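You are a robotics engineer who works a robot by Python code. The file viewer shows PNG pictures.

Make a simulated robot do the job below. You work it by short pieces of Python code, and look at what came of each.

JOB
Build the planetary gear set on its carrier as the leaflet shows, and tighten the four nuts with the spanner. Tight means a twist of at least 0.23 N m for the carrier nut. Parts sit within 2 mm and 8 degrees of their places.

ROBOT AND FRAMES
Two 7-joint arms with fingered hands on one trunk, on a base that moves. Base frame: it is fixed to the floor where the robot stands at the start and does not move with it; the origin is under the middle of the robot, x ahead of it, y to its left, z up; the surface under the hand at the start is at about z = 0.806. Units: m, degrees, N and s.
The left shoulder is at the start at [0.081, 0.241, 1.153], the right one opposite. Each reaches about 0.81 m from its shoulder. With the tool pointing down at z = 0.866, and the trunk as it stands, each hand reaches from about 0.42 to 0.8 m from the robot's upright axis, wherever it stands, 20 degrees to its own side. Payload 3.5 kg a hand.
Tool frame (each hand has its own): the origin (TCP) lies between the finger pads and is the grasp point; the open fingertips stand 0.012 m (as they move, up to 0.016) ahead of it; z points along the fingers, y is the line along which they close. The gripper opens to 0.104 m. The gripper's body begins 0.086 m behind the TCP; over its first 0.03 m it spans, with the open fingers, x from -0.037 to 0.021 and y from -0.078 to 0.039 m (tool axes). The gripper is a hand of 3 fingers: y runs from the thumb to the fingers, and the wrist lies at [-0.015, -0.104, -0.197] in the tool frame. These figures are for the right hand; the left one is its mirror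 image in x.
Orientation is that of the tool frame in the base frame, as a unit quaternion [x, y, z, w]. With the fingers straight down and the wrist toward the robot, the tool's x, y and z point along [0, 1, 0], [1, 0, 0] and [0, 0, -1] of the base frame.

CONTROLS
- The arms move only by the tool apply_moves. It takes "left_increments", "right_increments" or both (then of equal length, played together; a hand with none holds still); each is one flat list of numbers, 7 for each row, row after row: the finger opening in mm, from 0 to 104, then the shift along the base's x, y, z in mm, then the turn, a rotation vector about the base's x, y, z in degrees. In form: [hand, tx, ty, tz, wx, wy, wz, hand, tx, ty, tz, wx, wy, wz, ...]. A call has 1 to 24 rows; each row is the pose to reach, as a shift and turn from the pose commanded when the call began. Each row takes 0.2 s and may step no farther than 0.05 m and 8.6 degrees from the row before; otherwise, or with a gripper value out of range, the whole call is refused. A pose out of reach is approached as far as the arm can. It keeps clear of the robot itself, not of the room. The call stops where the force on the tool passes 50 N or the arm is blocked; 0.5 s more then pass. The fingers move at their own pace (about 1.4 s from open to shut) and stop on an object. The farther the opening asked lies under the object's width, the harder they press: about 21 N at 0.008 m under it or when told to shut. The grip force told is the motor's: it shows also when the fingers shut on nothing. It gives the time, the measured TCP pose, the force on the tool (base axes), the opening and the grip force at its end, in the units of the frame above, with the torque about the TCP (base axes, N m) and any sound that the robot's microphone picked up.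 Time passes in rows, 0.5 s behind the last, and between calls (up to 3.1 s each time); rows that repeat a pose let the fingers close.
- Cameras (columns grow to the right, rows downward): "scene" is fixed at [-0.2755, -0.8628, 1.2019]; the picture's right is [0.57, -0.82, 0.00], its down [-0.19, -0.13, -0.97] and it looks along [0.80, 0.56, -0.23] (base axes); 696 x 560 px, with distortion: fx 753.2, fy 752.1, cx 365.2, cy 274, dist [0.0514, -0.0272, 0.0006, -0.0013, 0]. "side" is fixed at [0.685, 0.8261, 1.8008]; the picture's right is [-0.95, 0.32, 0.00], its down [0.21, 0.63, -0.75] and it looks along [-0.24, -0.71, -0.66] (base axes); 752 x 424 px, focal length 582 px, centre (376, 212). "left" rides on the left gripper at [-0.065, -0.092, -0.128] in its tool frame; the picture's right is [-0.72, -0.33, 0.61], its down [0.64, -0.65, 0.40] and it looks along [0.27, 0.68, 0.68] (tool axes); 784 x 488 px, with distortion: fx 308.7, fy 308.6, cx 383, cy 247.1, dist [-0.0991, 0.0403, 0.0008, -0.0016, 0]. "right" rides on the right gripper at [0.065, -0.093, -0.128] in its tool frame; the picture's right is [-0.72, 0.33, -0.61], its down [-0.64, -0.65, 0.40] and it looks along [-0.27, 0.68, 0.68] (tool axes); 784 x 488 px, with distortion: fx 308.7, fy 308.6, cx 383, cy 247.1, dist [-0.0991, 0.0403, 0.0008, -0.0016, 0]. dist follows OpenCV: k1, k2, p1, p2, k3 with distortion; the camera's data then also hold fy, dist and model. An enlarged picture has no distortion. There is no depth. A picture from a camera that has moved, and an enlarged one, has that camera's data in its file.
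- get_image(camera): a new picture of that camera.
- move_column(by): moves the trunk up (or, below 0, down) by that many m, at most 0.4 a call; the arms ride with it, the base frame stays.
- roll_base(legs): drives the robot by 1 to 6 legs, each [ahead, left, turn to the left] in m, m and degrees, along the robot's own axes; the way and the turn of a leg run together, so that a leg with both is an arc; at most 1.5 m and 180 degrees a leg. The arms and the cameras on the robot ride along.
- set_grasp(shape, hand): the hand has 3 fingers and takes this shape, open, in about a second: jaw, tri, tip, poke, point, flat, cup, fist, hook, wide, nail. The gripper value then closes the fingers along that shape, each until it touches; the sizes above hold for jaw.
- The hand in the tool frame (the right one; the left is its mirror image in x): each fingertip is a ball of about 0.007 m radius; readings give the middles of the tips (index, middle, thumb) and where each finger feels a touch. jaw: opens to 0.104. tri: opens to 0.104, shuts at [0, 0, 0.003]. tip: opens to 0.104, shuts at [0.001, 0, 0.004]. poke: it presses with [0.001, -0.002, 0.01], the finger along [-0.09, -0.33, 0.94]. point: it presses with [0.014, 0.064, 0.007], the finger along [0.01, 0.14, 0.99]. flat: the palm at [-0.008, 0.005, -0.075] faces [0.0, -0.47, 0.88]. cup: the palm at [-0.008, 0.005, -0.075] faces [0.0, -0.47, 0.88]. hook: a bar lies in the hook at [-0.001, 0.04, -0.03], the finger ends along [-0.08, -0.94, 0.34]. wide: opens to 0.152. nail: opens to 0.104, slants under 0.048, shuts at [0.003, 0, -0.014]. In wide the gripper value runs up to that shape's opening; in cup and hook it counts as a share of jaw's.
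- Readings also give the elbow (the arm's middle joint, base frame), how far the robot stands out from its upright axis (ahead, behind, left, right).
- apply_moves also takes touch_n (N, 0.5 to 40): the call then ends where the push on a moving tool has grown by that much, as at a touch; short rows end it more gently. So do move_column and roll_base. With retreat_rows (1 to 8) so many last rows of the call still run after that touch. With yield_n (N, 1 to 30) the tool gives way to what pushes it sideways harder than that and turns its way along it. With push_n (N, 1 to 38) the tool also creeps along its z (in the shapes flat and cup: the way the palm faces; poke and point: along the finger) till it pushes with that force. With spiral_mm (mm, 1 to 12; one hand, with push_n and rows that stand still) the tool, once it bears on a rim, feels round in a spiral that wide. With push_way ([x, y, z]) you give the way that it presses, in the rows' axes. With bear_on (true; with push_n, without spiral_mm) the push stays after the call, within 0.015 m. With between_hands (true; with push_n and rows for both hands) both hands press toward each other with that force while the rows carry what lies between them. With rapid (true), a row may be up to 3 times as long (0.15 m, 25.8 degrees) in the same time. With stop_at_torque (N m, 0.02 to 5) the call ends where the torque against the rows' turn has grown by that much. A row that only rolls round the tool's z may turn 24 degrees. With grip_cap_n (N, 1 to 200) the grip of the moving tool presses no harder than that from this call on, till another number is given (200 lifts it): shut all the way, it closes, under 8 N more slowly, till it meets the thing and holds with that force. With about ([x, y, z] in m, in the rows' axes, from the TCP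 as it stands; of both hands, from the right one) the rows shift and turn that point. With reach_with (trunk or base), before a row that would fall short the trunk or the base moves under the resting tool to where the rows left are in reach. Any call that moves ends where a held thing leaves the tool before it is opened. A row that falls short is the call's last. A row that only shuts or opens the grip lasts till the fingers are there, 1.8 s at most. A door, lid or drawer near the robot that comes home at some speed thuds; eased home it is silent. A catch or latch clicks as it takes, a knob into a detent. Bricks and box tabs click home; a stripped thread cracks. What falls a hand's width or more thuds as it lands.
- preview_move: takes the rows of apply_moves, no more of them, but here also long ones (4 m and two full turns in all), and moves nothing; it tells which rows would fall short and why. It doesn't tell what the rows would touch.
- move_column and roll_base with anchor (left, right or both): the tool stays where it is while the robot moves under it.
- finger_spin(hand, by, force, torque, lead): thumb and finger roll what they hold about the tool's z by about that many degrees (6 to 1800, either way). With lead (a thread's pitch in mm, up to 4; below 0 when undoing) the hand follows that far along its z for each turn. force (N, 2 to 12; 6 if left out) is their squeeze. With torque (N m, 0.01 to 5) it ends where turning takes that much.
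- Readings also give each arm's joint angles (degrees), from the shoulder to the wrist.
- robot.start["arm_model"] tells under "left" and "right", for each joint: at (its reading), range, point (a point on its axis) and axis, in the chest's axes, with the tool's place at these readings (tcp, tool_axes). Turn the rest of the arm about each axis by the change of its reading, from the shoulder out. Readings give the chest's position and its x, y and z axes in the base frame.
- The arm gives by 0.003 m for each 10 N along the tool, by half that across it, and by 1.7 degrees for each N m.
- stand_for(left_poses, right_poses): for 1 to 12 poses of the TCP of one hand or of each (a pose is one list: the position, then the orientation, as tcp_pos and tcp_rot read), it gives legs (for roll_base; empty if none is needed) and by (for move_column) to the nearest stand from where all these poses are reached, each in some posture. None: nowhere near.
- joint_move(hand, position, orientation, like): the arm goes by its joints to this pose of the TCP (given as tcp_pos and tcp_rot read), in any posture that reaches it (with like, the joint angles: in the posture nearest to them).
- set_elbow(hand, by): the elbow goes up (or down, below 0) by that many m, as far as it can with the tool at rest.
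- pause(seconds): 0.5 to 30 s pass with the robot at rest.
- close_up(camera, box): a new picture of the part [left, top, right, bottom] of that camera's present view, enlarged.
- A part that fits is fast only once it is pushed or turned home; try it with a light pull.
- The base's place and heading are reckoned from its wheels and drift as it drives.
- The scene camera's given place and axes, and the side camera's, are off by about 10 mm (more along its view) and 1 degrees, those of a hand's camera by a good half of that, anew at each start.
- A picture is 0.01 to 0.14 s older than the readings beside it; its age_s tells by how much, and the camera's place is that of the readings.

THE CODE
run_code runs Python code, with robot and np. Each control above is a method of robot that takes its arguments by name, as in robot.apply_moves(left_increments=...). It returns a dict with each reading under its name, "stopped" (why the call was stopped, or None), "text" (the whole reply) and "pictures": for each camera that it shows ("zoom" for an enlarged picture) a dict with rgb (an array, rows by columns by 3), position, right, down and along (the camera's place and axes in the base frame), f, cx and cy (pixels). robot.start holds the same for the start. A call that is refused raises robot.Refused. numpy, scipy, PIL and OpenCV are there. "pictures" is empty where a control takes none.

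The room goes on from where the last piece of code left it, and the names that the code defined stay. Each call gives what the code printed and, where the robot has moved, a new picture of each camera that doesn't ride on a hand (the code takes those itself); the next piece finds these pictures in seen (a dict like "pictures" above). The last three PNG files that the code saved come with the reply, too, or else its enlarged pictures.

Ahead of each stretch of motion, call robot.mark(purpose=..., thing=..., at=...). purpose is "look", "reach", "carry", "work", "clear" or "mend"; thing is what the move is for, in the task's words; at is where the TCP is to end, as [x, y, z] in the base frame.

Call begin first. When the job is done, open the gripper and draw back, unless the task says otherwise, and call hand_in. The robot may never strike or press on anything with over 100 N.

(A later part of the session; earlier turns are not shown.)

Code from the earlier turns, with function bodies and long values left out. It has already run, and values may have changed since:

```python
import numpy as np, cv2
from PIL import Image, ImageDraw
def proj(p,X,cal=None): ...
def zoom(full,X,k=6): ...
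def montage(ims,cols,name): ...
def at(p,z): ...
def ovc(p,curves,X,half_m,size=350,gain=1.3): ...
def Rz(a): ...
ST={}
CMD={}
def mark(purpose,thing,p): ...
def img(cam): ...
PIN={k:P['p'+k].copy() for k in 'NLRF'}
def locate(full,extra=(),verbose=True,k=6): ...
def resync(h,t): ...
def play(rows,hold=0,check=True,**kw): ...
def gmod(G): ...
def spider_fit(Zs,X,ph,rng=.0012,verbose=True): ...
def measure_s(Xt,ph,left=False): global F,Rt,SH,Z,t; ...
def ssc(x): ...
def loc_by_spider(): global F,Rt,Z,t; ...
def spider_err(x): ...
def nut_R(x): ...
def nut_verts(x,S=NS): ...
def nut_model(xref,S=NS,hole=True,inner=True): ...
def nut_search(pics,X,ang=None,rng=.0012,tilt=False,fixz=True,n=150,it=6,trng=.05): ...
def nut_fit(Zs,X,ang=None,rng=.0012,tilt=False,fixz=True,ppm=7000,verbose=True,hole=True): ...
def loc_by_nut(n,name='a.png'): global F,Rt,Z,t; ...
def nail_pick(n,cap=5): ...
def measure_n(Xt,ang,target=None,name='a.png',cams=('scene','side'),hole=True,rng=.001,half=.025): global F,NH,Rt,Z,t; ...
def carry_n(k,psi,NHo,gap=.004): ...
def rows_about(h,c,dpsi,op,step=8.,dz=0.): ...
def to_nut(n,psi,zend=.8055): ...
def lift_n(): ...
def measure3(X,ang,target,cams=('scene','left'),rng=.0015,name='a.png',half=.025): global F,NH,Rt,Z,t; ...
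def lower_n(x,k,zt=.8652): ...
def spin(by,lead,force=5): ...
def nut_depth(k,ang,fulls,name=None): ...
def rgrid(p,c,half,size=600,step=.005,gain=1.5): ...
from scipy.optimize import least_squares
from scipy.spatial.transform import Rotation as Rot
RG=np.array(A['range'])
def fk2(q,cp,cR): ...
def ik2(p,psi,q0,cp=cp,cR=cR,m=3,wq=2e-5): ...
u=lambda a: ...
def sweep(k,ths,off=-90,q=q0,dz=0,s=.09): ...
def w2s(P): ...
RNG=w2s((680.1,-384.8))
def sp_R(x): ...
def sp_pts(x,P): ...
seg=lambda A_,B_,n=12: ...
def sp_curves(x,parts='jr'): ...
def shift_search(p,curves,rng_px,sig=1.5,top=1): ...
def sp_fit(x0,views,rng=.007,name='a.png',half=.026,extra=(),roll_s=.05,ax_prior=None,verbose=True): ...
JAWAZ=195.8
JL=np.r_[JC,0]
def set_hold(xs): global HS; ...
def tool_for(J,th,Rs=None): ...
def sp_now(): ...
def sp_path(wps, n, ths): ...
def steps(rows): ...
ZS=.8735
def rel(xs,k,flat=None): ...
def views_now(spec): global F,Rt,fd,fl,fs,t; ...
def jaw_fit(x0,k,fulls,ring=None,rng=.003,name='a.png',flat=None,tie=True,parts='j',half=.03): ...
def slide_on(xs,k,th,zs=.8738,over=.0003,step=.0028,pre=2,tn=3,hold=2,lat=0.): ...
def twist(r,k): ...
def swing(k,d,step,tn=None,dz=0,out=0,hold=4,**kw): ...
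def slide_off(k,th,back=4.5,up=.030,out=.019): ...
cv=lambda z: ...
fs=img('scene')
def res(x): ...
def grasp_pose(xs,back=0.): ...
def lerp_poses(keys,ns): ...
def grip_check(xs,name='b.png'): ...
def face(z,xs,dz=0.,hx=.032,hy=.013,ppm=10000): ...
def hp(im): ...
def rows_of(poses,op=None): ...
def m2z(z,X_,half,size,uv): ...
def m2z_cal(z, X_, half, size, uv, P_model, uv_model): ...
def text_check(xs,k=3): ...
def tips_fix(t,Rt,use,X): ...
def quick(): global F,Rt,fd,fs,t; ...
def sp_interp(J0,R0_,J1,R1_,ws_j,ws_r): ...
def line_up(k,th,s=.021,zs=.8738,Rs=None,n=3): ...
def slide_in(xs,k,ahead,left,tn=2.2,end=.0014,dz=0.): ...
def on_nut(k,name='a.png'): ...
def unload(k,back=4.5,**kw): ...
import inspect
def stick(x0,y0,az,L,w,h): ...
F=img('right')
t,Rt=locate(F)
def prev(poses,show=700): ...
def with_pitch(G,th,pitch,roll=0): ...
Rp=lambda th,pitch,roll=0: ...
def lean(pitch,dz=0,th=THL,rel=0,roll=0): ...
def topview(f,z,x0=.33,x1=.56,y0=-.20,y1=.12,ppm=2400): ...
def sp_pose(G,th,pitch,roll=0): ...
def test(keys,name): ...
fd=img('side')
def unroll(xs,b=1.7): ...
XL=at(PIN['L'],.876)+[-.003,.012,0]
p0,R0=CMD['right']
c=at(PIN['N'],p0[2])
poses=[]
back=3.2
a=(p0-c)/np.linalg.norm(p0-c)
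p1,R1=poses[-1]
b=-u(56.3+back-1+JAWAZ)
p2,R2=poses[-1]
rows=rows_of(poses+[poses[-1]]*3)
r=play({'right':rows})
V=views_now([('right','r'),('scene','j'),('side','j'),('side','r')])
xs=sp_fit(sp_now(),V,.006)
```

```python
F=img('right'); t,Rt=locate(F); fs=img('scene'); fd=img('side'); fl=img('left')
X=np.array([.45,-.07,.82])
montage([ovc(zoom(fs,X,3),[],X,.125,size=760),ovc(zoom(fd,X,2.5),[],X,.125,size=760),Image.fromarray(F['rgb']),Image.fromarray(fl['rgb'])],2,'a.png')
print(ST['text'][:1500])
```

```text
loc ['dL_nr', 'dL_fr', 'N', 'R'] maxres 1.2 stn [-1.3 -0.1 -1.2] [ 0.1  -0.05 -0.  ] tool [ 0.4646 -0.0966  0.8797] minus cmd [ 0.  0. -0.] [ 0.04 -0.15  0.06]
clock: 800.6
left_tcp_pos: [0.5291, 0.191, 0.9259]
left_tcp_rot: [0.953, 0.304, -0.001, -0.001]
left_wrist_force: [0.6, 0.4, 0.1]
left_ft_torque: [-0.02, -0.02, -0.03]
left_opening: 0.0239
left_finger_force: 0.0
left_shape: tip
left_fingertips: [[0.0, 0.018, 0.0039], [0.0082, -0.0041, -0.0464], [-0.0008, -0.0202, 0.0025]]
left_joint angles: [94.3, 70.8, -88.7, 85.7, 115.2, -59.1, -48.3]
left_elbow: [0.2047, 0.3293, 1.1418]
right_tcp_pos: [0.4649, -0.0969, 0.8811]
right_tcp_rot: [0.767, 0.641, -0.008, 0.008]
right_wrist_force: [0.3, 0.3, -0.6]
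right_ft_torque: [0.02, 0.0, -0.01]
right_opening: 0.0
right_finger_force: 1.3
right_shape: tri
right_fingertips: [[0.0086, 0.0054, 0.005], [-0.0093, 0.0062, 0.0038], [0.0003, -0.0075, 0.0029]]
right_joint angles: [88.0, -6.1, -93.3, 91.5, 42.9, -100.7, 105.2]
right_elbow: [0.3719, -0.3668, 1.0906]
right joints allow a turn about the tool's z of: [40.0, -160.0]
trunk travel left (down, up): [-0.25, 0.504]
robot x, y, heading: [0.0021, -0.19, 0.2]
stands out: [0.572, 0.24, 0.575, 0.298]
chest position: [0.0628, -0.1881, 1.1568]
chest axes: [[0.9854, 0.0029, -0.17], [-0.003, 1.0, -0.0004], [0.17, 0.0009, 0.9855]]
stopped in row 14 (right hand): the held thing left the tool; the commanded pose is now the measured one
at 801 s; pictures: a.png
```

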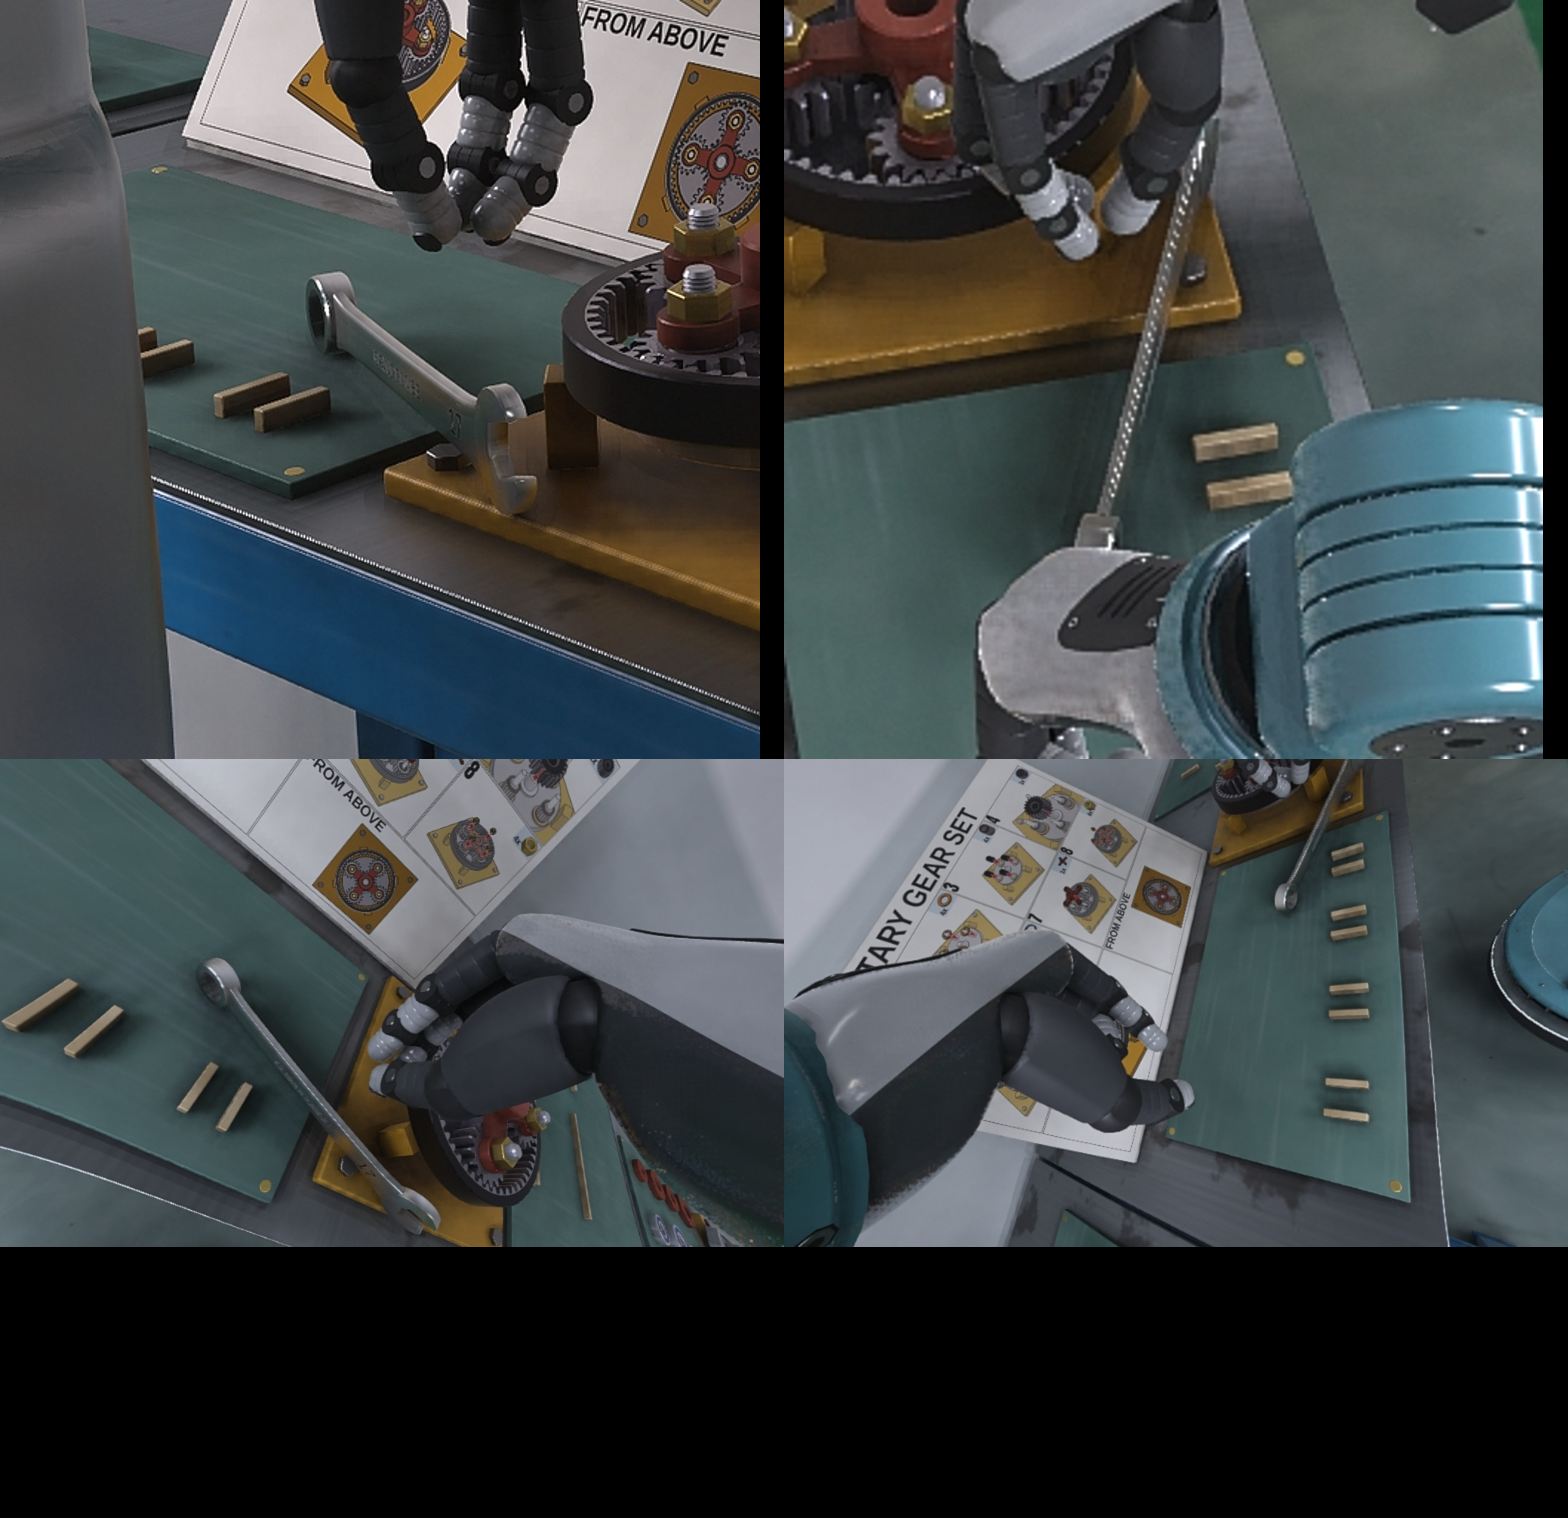

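```python
def x_of(G,Rs):
    best=None
    f=lambda v: Rot.from_matrix(sp_R([0,0,0,*v])@Rs.T).as_rotvec()
    th=np.degrees(np.arctan2(Rs[1,0],Rs[0,0])); rv=Rot.from_matrix(Rs@Rz(-th)).as_rotvec()
    s=least_squares(f,[th/1000,rv[0]/10,rv[1]/10],x_scale=.001); return np.r_[G,s.x]
def Rsp(th,pitch,roll): return Rz(th)@Rot.from_euler('y',-pitch,degrees=True).as_matrix()@Rot.from_euler('x',roll,degrees=True).as_matrix()
def tri(obs):
    s=least_squares(lambda X:np.concatenate([proj(f,X[None])[0]-uv for f,uv in obs]),[.45,-.07,.82],x_scale=.001); return s.x,s.fun.round(1)
Xr,e1=tri([(fs,(192,346)),(F,(215,222)),(fl,(502,138))]); Xj,e2=tri([(fs,(232,377)),(F,(420,452))]); print(Xr,e1,Xj,e2)
d=Xr-Xj; th=np.degrees(np.arctan2(d[1],d[0])); pt=np.degrees(np.arcsin(d[2]/np.linalg.norm(d))); print(th,pt,np.linalg.norm(d))
Rs=Rsp(th,pt,-90); xe=x_of(Xr-Rs@np.r_[RNG,0],Rs)
montage([ovc(zoom(f,X,k),sp_curves(xe,'jorh'),X,.035,size=520) for X in (Xr,Xj) for f,k in ((fs,6),(F,4),(fd,6))],3,'a.png')
```

```text
[ 0.4903 -0.0014  0.8209] [-0.4 -0.9  1.2 -0.6  2.2  1.3] [ 0.4099 -0.1714  0.8328] [ 2.3 -1.8 -1.1  0.8]
64.67377201694082 -3.6233077309944366 0.18836925635961518
at 801 s; pictures: a.png
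```

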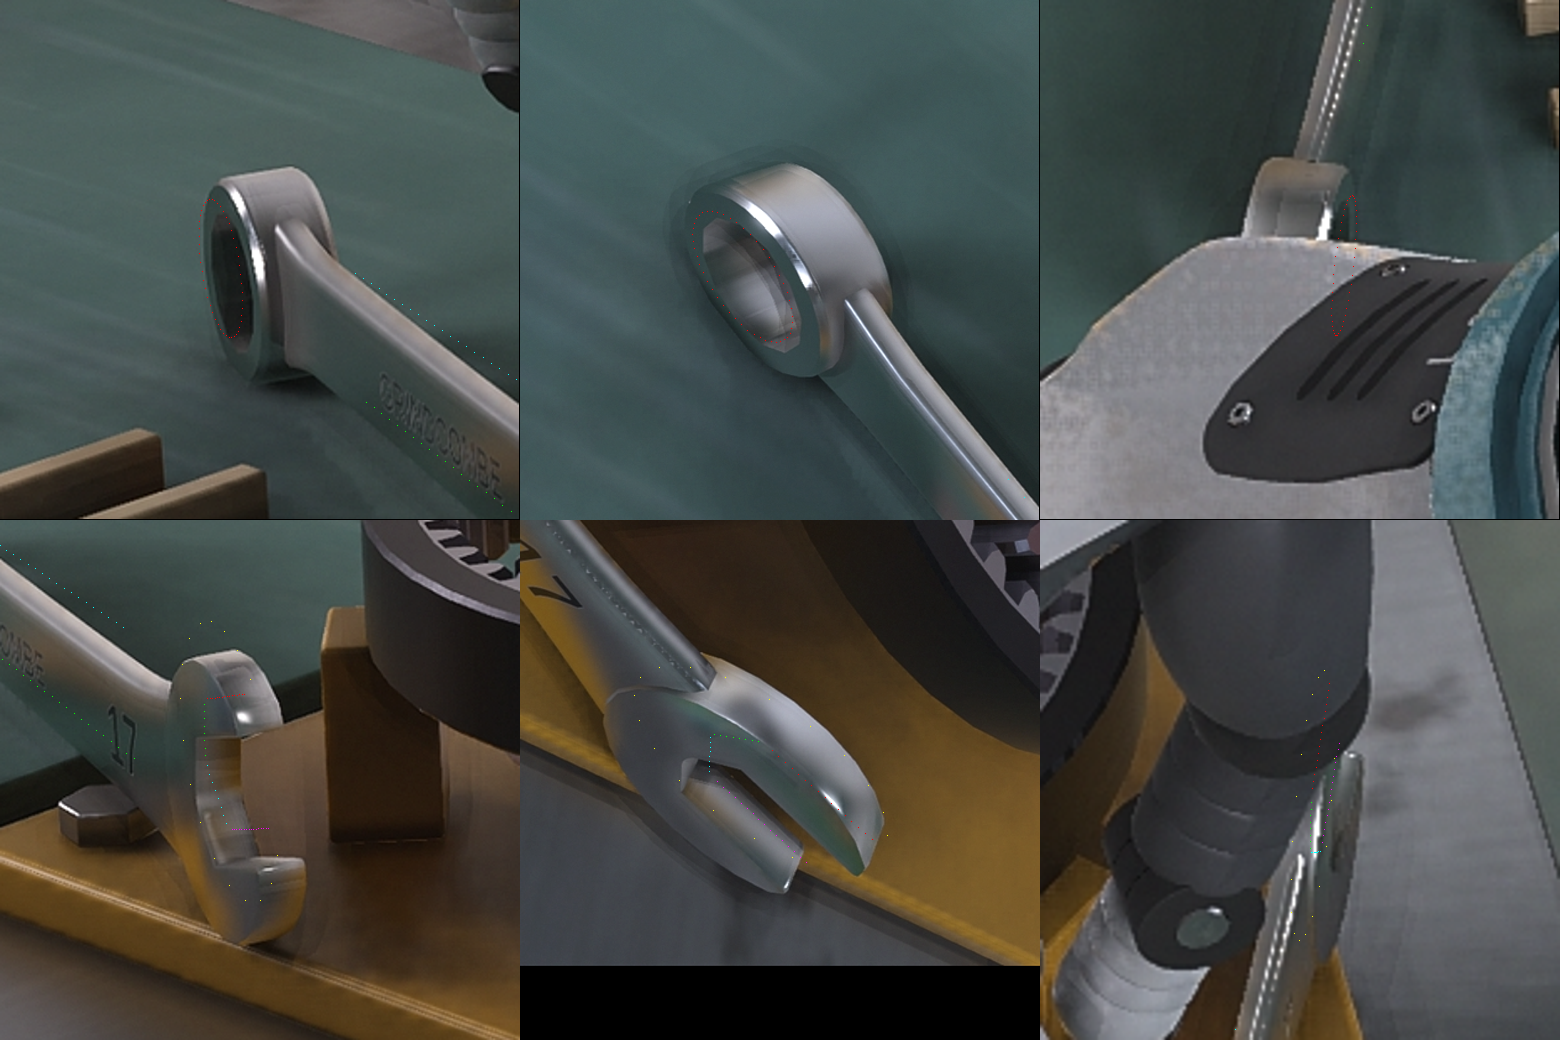

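```python
xe[2]-=.003
xe=sp_fit(xe,[(fs,'r'),(F,'r'),(fs,'j'),(F,'j'),(fl,'r')],.005,roll_s=.03); Re_=sp_R(xe); print(Re_.round(3))
cp_=np.array(ST['chest position']); cR_=np.array(ST['chest axes']).T
def ikg(p,R,q0,cp=None,cR=None,m=2,wq=2e-5):
    cp=cp_ if cp is None else cp; cR=cR_ if cR is None else cR
    def f(q):
        pp,RR,_=fk2(q,cp,cR); return np.r_[pp-p,.2*Rot.from_matrix(RR@R.T).as_rotvec(),wq*(q-q0)]
    s=least_squares(f,np.clip(q0,RG[:,0]+m+.1,RG[:,1]-m-.1),bounds=(RG[:,0]+m,RG[:,1]-m),xtol=1e-6,ftol=1e-6,max_nfev=80); return s.x,np.linalg.norm(s.fun[:6])
def Rup(az): z=u(az); y=np.array([0,0,-1.]); return np.c_[np.cross(y,z),y,z]
rng_=np.random.default_rng(0)
def sols(p,R,n=14):
    out=[]
    for i in range(n):
        q,e=ikg(p,R,rng_.uniform(RG[:,0],RG[:,1])*[1,1,1,1,1,.5,1],wq=1e-6)
        if e<.001: out.append(q)
    return out
for k,th in (('F',-18),('F',-50),('F',-80),('N',-121),('N',-136)):
    G=at(PIN[k],ZS)+.091*u(th+2); R=Rup(th+90); S=sols(G,R)
    print(k,th,G.round(3),len(S))
    for q in sorted(S,key=lambda q:q[2])[::3]: print('   ',q.round(0),'elbow',fk2(q,cp_,cR_)[2][3].round(2))
```

```text
scene r [ 1.  -0.7] 0.53;   right r [1.8 0. ] 0.38;   scene j [3.5 0.8] 0.46;   right j [-2.   3.2] 0.46;   left r [-2.3 -1.5] 0.43;
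 spanner G [ 0.4489 -0.087   0.8227] J [ 0.4084 -0.1682  0.8303] theta 66.28 pitch(ring up) -2.76 roll -57.23 [0.92, 0.65, 0.67, 0.73, 0.45]
[[ 0.445 -0.023 -0.895]
 [ 0.894 -0.042  0.446]
 [-0.048 -0.999  0.002]]
F -18 [ 0.631 -0.241  0.874] 5
    [ 75.  34. -82.  72. 117. -39. 121.] elbow [ 0.33 -0.57  1.05]
    [  53.   22.  -37.   72. -100.   63.  -54.] elbow [ 0.3  -0.52  0.96]
F -50 [ 0.605 -0.283  0.874] 8
    [ 112.   29. -145.  104.  161.   25.  130.] elbow [ 0.35 -0.56  1.19]
    [  44.   37.  -50.  104. -140.   46.   12.] elbow [ 0.24 -0.59  0.96]
    [ 24.  -2.  -3. 104.  28. -74. 147.] elbow [ 0.19 -0.41  0.87]
F -80 [ 0.563 -0.304  0.874] 2
    [  95.   32. -122.  118.   10.  -68.  -71.] elbow [ 0.35 -0.57  1.12]
N -121 [ 0.41  -0.287  0.874] 11
    [ 104.  -11. -130.  117. -120.  103.  167.] elbow [ 0.37 -0.35  1.16]
    [ 18.  -0. -61. 117. 129. 113.  67.] elbow [ 0.14 -0.4   0.86]
    [ 18.  -1. -61. 117. 128. 113.  67.] elbow [ 0.14 -0.4   0.86]
    [  -8.  -21.  -43.  117.  -73.  -82. -129.] elbow [ 0.02 -0.3   0.89]
N -136 [ 0.391 -0.273  0.874] 9
    [  96.  -13. -122.  105. -113.  113.  169.] elbow [ 0.37 -0.34  1.12]
    [  96.  -13. -122.  105. -113.  113.  169.] elbow [ 0.37 -0.34  1.12]
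    [  5. -20. -50. 105. 106. 104.  67.] elbow [ 0.08 -0.3   0.88]
at 801 s; pictures: a.png
```

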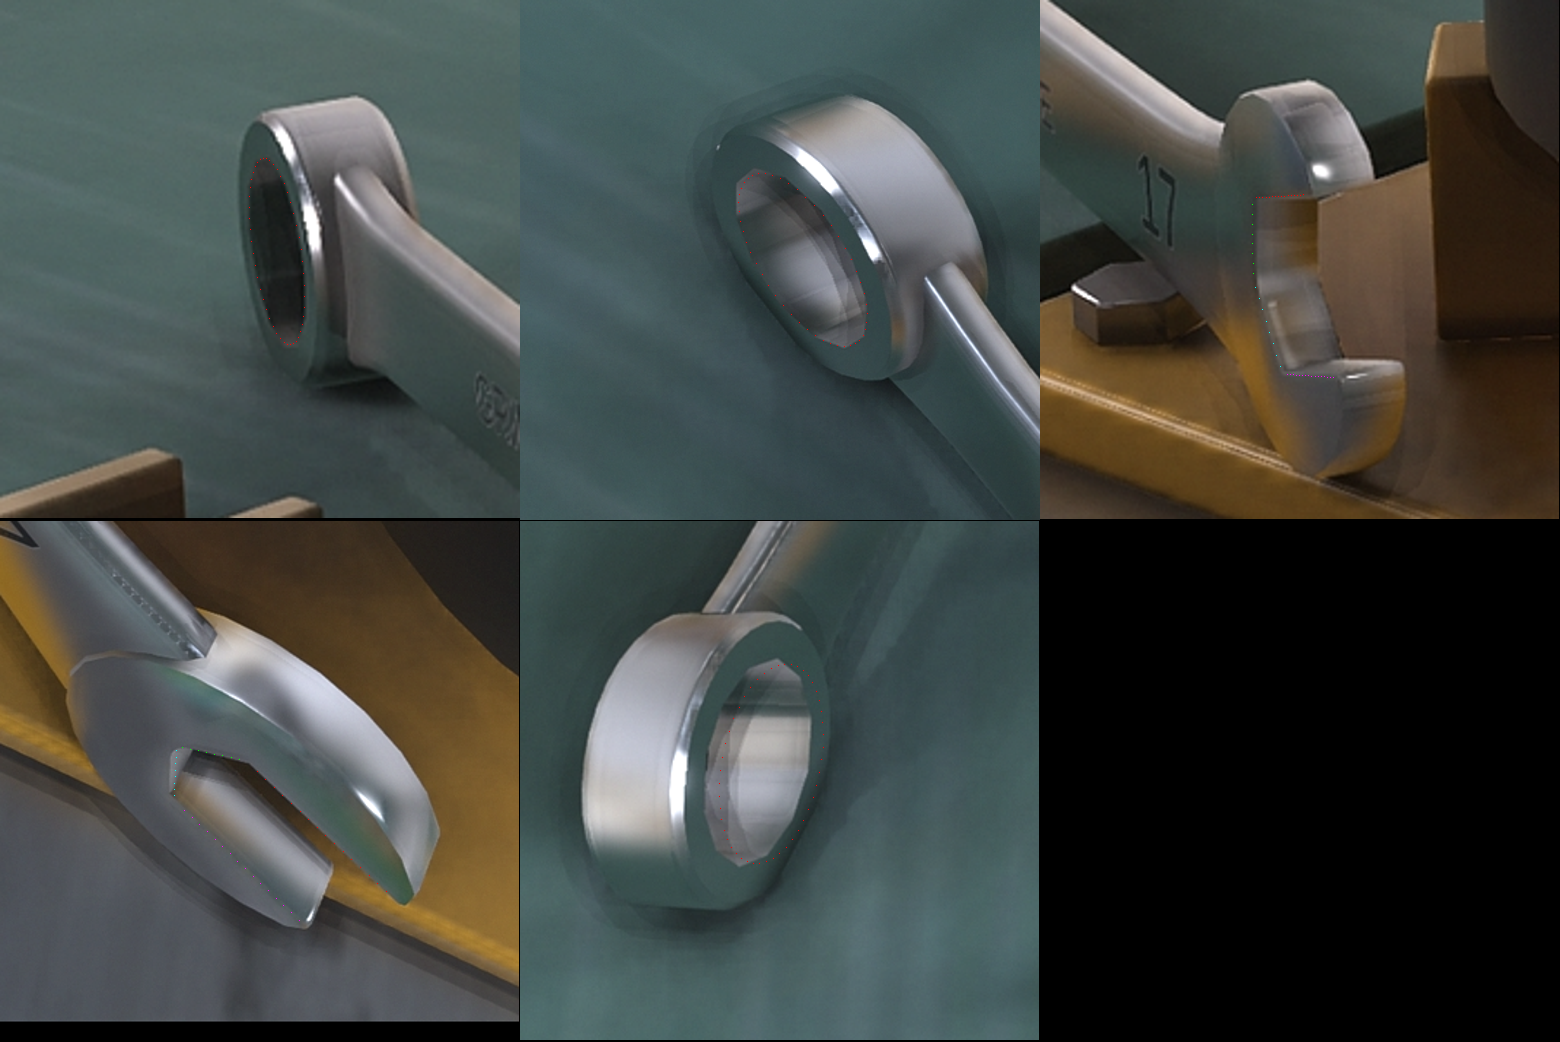

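```python
def back_z(f,uv,z):
    s=least_squares(lambda v:proj(f,np.array([[*v,z]]))[0]-uv,[.6,-.3],x_scale=.001); return s.x.round(3)
print('wall/bench',[back_z(fs,uv,.80) for uv in ((420,330),(560,360),(690,392))],[back_z(fd,uv,.80) for uv in ((191,150),(191,200),(194,100))])
print('leaflet foot',back_z(fs,(316,347),.803),back_z(fd,(278,262),.803),back_z(fd,(297,400),.803)); print('leaflet top',tri([(fs,(378,177)),(fd,(189,172))]))
a_=np.radians(4.); RT_=np.array([[1,0,0],[0,-np.sin(a_),-np.cos(a_)],[0,np.cos(a_),-np.sin(a_)]]); print(np.linalg.det(RT_))
HT_G=np.array([-.008,-.0013,.0025])
Rg=Re_@RT_.T; pg=xe[:3]-Rg@HT_G; print(pg,Rg.round(3))
HS=(HT_G,RT_)
def lev(J,th,pitch=0,roll=0): return tool_for(J,None,Rsp(th,pitch,roll))
THF=-18.1
pF,RF=lev(at(PIN['F'],.885)-.031*u(THF+JAWAZ),THF); print(pF)
def slerp(Ra,Rb,w): return Rot.from_rotvec(Rot.from_matrix(Rb@Ra.T).as_rotvec()*w).as_matrix()@Ra
keys=[(pg+[0,0,.03],Rg),(pg,Rg),(at(pg,.90),Rg),(np.array([.47,-.14,.94]),slerp(Rg,RF,.12)),(np.array([.51,-.22,.95]),slerp(Rg,RF,.35)),(np.array([.57,-.26,.945]),slerp(Rg,RF,.6)),(np.array([.63,-.26,.925]),slerp(Rg,RF,.85)),(at(pF,.90),RF),(pF,RF)]
keys+=[lev(at(PIN['F'],ZS),th) for th in np.arange(THF,-90,-10)]
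q=np.array(ST['right_joint angles'])
for p,R in keys:
    q,e=ikg(p,R,q); pts=fk2(q,cp_,cR_)[2]; Rs=R@RT_; G=p+R@HT_G
    print(q.round(0),round(e*1000,1),'elbow',pts[3].round(2),'wrist',pts[6].round(2),'J',(G+Rs@JL).round(2),'ring',(G+Rs@np.r_[RNG,0]).round(2))
pv=prev(keys,900)
```

```text
wall/bench [array([ 0.806, -0.227]), array([ 0.793, -0.483]), array([ 0.768, -0.674])] [array([ 0.77 , -0.639]), array([ 0.788, -0.411]), array([ 0.739, -0.918])]
leaflet foot [ 0.629 -0.137] [ 0.611 -0.121] [0.643 0.241]
leaflet top (array([ 0.7586, -0.1721,  1.0662]), array([-0.3,  0.4, -0.3, -0.5]))
0.9999999999999999
[ 0.4535 -0.0802  0.8249] [[ 0.445  0.894  0.039]
 [ 0.894 -0.442 -0.073]
 [-0.048  0.068 -0.997]]
[ 0.6689 -0.2469  0.8839]
[  83.  -17.  -96.   78.   41. -110.  117.] 0.0 elbow [ 0.35 -0.31  1.07] wrist [ 0.38 -0.05  1.  ] J [ 0.41 -0.17  0.86] ring [ 0.49 -0.    0.85]
[  81.  -18.  -99.   75.   39. -106.  118.] 0.0 elbow [ 0.34 -0.31  1.06] wrist [ 0.38 -0.05  0.97] J [ 0.41 -0.17  0.83] ring [ 0.49 -0.    0.82]
[  89.  -17.  -92.   81.   46. -113.  117.] 0.0 elbow [ 0.36 -0.31  1.1 ] wrist [ 0.38 -0.05  1.05] J [ 0.41 -0.17  0.91] ring [ 0.49 -0.    0.89]
[  92.   -1.  -84.   96.   54. -113.  124.] 0.0 elbow [ 0.38 -0.4   1.11] wrist [ 0.41 -0.13  1.1 ] J [ 0.41 -0.22  0.93] ring [ 0.52 -0.07  0.95]
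[  85.   21.  -70.  103.   61. -103.  128.] 0.0 elbow [ 0.37 -0.51  1.09] wrist [ 0.47 -0.25  1.11] J [ 0.43 -0.28  0.93] ring [ 0.58 -0.17  0.97]
[ 76.  30. -57.  92.  70. -89. 127.] 0.0 elbow [ 0.34 -0.56  1.06] wrist [ 0.53 -0.34  1.09] J [ 0.48 -0.28  0.92] ring [ 0.65 -0.24  0.97]
[ 68.  27. -48.  75.  78. -75. 128.] 0.0 elbow [ 0.33 -0.54  1.02] wrist [ 0.58 -0.38  1.03] J [ 0.53 -0.25  0.91] ring [ 0.71 -0.27  0.94]
[ 64.  20. -43.  60.  83. -66. 125.] 0.0 elbow [ 0.33 -0.51  1.  ] wrist [ 0.61 -0.38  0.98] J [ 0.57 -0.22  0.9 ] ring [ 0.75 -0.27  0.9 ]
[ 63.  19. -43.  58.  83. -65. 123.] 0.0 elbow [ 0.33 -0.51  1.  ] wrist [ 0.61 -0.38  0.97] J [ 0.57 -0.22  0.88] ring [ 0.75 -0.27  0.88]
[ 57.  24. -43.  70.  81. -63. 128.] 0.0 elbow [ 0.31 -0.53  0.98] wrist [ 0.58 -0.38  0.95] J [ 0.54 -0.22  0.87] ring [ 0.72 -0.27  0.87]
[ 51.  28. -42.  82.  72. -58. 145.] 0.0 elbow [ 0.28 -0.55  0.96] wrist [ 0.55 -0.39  0.95] J [ 0.54 -0.22  0.87] ring [ 0.71 -0.3   0.87]
[ 46.  30. -40.  93.  59. -56. 162.] 0.0 elbow [ 0.26 -0.56  0.95] wrist [ 0.52 -0.38  0.95] J [ 0.54 -0.22  0.87] ring [ 0.69 -0.33  0.87]
[ 34.  23. -27. 102.  41. -64. 170.] 0.0 elbow [ 0.23 -0.53  0.91] wrist [ 0.49 -0.38  0.95] J [ 0.54 -0.22  0.87] ring [ 0.67 -0.35  0.87]
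[ 25.   9. -16. 109.  24. -72. 170.] 0.0 elbow [ 0.19 -0.47  0.87] wrist [ 0.46 -0.36  0.95] J [ 0.54 -0.22  0.87] ring [ 0.64 -0.37  0.87]
[ 18.  -3. -11. 115.   8. -75. 170.] 0.0 elbow [ 0.16 -0.41  0.86] wrist [ 0.44 -0.35  0.95] J [ 0.54 -0.22  0.87] ring [ 0.61 -0.39  0.87]
[ 13. -15.  -8. 118.  -8. -74. 170.] 0.0 elbow [ 0.13 -0.35  0.86] wrist [ 0.42 -0.33  0.95] J [ 0.54 -0.22  0.87] ring [ 0.58 -0.4   0.87]
[  8. -21.  -8. 121. -16. -71. 170.] 16.1 elbow [ 0.1  -0.32  0.87] wrist [ 0.4  -0.32  0.95] J [ 0.54 -0.22  0.87] ring [ 0.55 -0.4   0.87]
right hand would fall short: row 16, 17 (row 16: the arm would meet the robot's body; short by 0.007 m and 4.0 degrees; another posture of the arm reaches the last pose; with reach_with the robot looks for a place from which the rows are in reach)
right fingertips at the last pose, as now bent (base frame): [[0.553, -0.323, 0.867], [0.551, -0.305, 0.867], [0.552, -0.314, 0.881]]
at 801 s; pictures: scene, side
```

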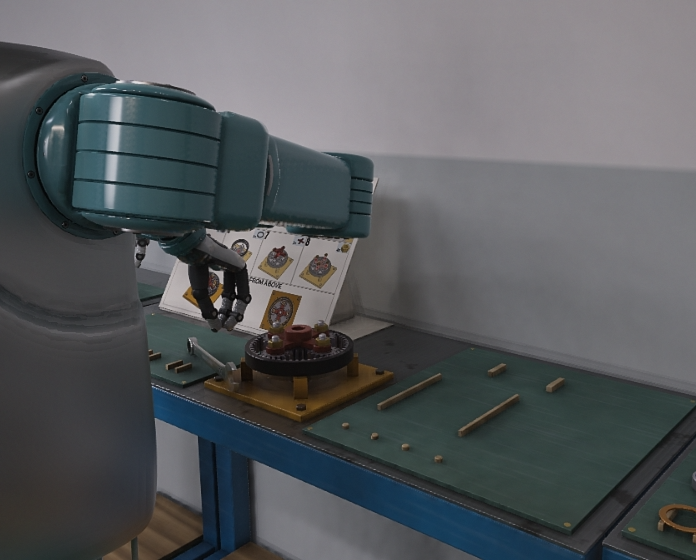

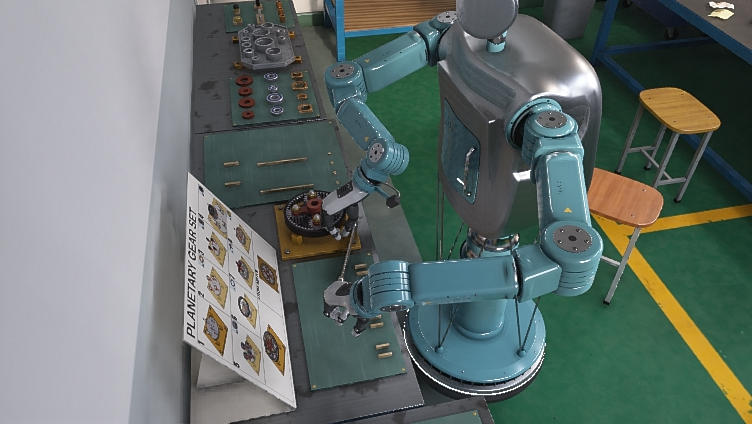

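```python
resync('right',t)
mark('mend','spanner: pick it up by its flat faces',pg)
p0,R0=CMD['right']
poses=[(p0+(at(pg,p0[2])-p0)*a+[0,0,(pg[2]-p0[2])*b],slerp(R0,Rg,a)) for a,b in ((.2,.03),(.55,.15),(.85,.35),(1,.58),(1,.8),(1,.95),(1,1),(1,1))]
r=play({'right':rows_of(poses,op=22)},touch_n=None) if False else play({'right':rows_of(poses,op=22)})
F=img('right'); t,Rt=locate(F); fs=img('scene'); fd=img('side'); fl=img('left'); locate(fl,verbose=False)
xe=sp_fit(xe,[(fs,'r'),(F,'r'),(fs,'j'),(F,'j')],.004,roll_s=.03); grip_check(xe)
```

```text
t=802.4 right tcp [ 0.4551 -0.0793  0.8281] psi -26.3 err [1.6 0.9 3.2] [ 0.2 -0.1  0.1] F [-0.7, -0.1, 1.4] T [0.0, 0.01, 0.01] open 0.0224 grip 0.0 | stopped: None
loc ['dL_nr', 'dL_fr', 'dR_nl'] maxres 0.7 stn [-2.1  0.1 -1.3] [ 0.   -0.19 -0.03] tool [ 0.4532 -0.0801  0.8266] minus cmd [-0.3  0.1  1.6] [ 0.1  -0.17  0.18]
   scene r [2.8 0.5] 0.21;   right r [-0.5 -0.2] 0.46;   scene j [0.2 0.2] 0.41;   right j [0.7 0. ] 0.56;
 spanner G [ 0.4497 -0.0881  0.8217] J [ 0.4084 -0.1688  0.8305] theta 66.50 pitch(ring up) -3.52 roll -57.18 [0.16, 0.22, 0.58, 0.9]
 tips in spanner frame [[18.4, -2.8, -18.0], [-0.2, -2.2, -18.3], [9.3, -1.8, 19.3]] G in tool [-8.4  0.1  5.2] rot [-86.8   1.3   0.2]
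at 802 s; pictures: scene, side, a.png, b.png
```

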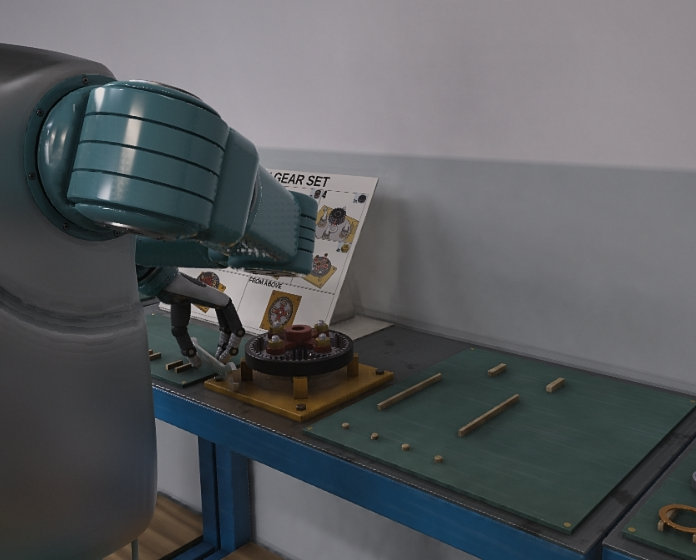

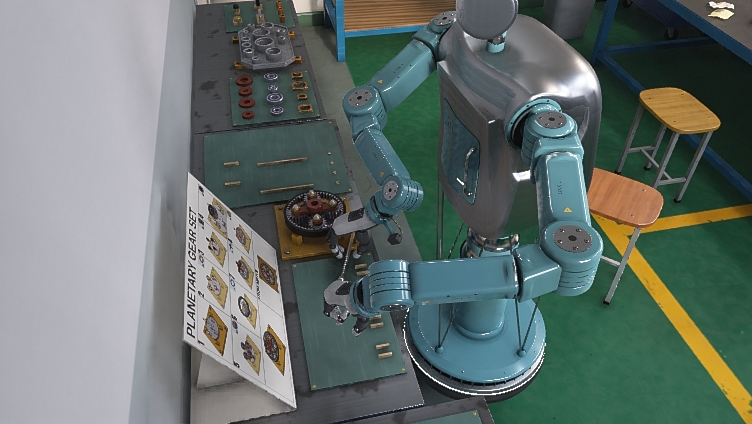

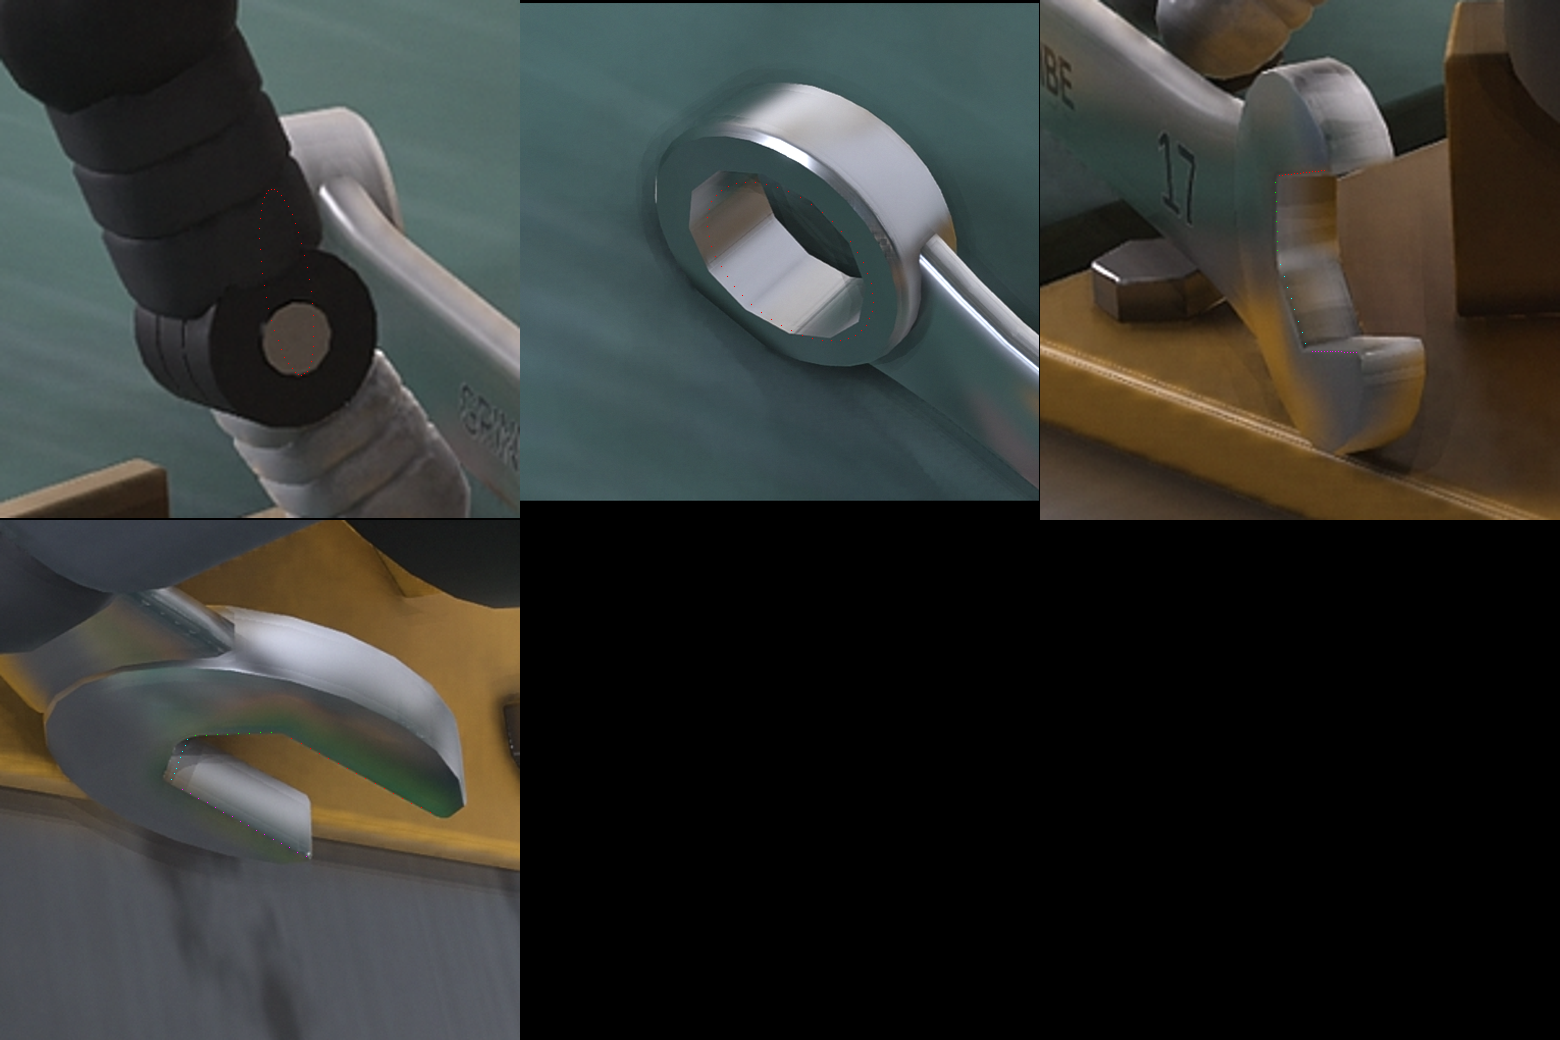

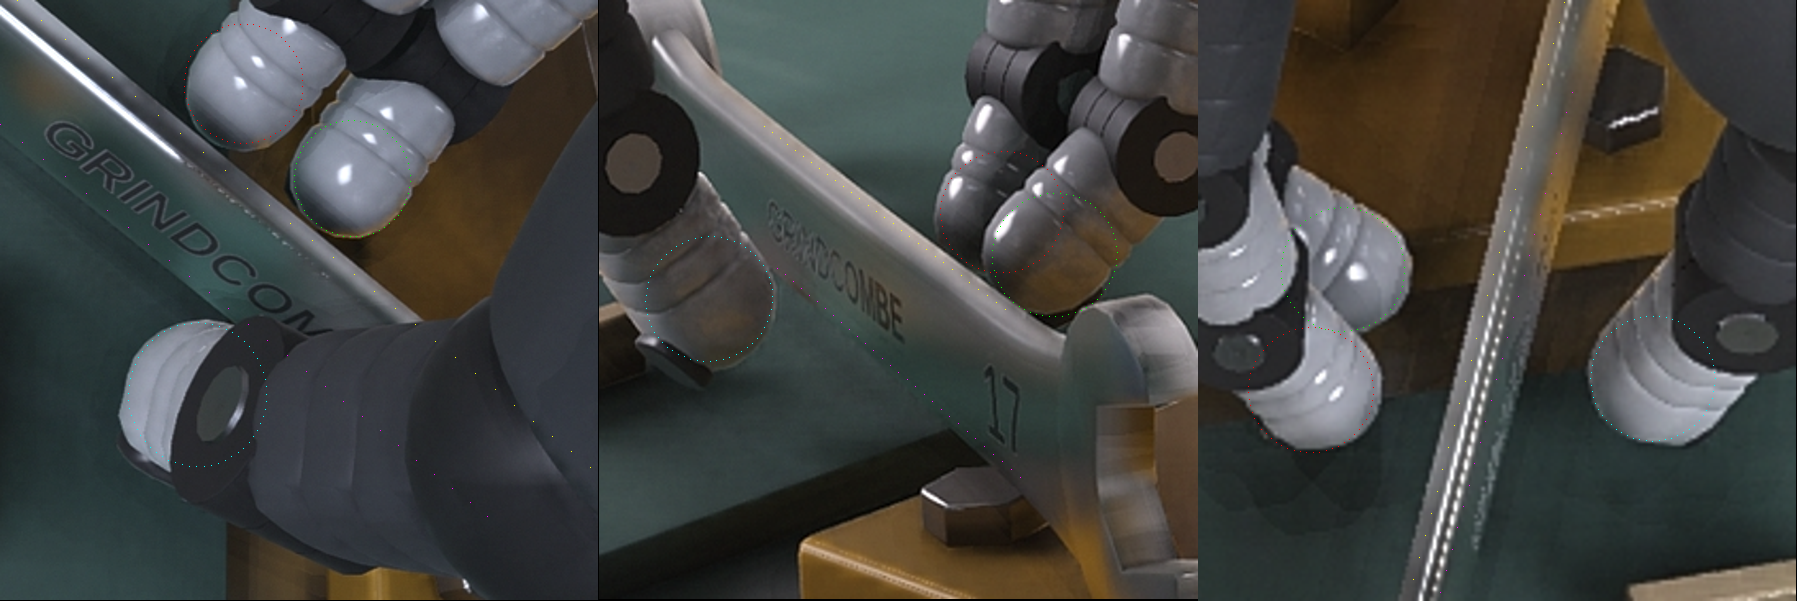

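```python
resync('right',t); p0,R0=CMD['right']; k1=(p0+R0@[0,.0008,.0021],R0)
rows=rows_of([k1]*4,op=0); rows[0,0]=22
r=play({'right':rows},grip_cap_n=14); print(ST['right_fingertips'],r.get('right_touch'),ST['right_opening'])
F=img('right'); t,Rt=locate(F); fs=img('scene'); fd=img('side'); resync('right',t)
xe[2]+=.0008
xe=sp_fit(xe,[(F,'r'),(fs,'j'),(F,'j')],.004,roll_s=.05); grip_check(xe); print(np.degrees(Rot.from_matrix(Rt.T@sp_R(xe)@RT_.T).as_rotvec()).round(1))
```

```text
t=804.1 right tcp [ 0.4555 -0.0821  0.8232] psi -26.3 err [ 1.5 -1.5 -1.3] [ 0.2 -0.1  0.1] F [0.6, -0.2, 0.2] T [0.0, 0.0, 0.0] open 0.0017 grip 14.1 | stopped: None
[[0.01, 0.0055, 0.0038], [-0.0097, 0.0058, 0.0033], [-0.0003, -0.0098, 0.0021]] [[0.0094, 0.0002, 0.0034], [-0.0089, 0.0007, 0.0032], [-0.0003, -0.0047, 0.003]] 0.0017
loc ['dL_nr', 'dL_fr', 'dR_nl'] maxres 0.6 stn [-0.6 -0.  -1.4] [-0.12 -0.09  0.09] tool [ 0.4542 -0.0807  0.8235] minus cmd [ 0.2 -0.1 -1. ] [ 0.15 -0.19  0.17]
   right r [-4.   3.8] 0.31;   scene j [4. 0.] 0.39;   right j [ 4. -4.] 0.25;
 spanner G [ 0.4462 -0.0863  0.8262] J [ 0.4119 -0.1704  0.8323] theta 69.75 pitch(ring up) -1.88 roll -57.26 [0.59, 0.23, 0.19]
 tips in spanner frame [[17.8, 6.0, -11.7], [-1.9, 5.3, -10.5], [8.7, 5.0, 4.4]] G in tool [-8.7 -4.6 -2.6] rot [-86.9  -3.9   2.6]
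[-1.   1.  -4.1]
at 804 s; pictures: scene, side, a.png, b.png
```

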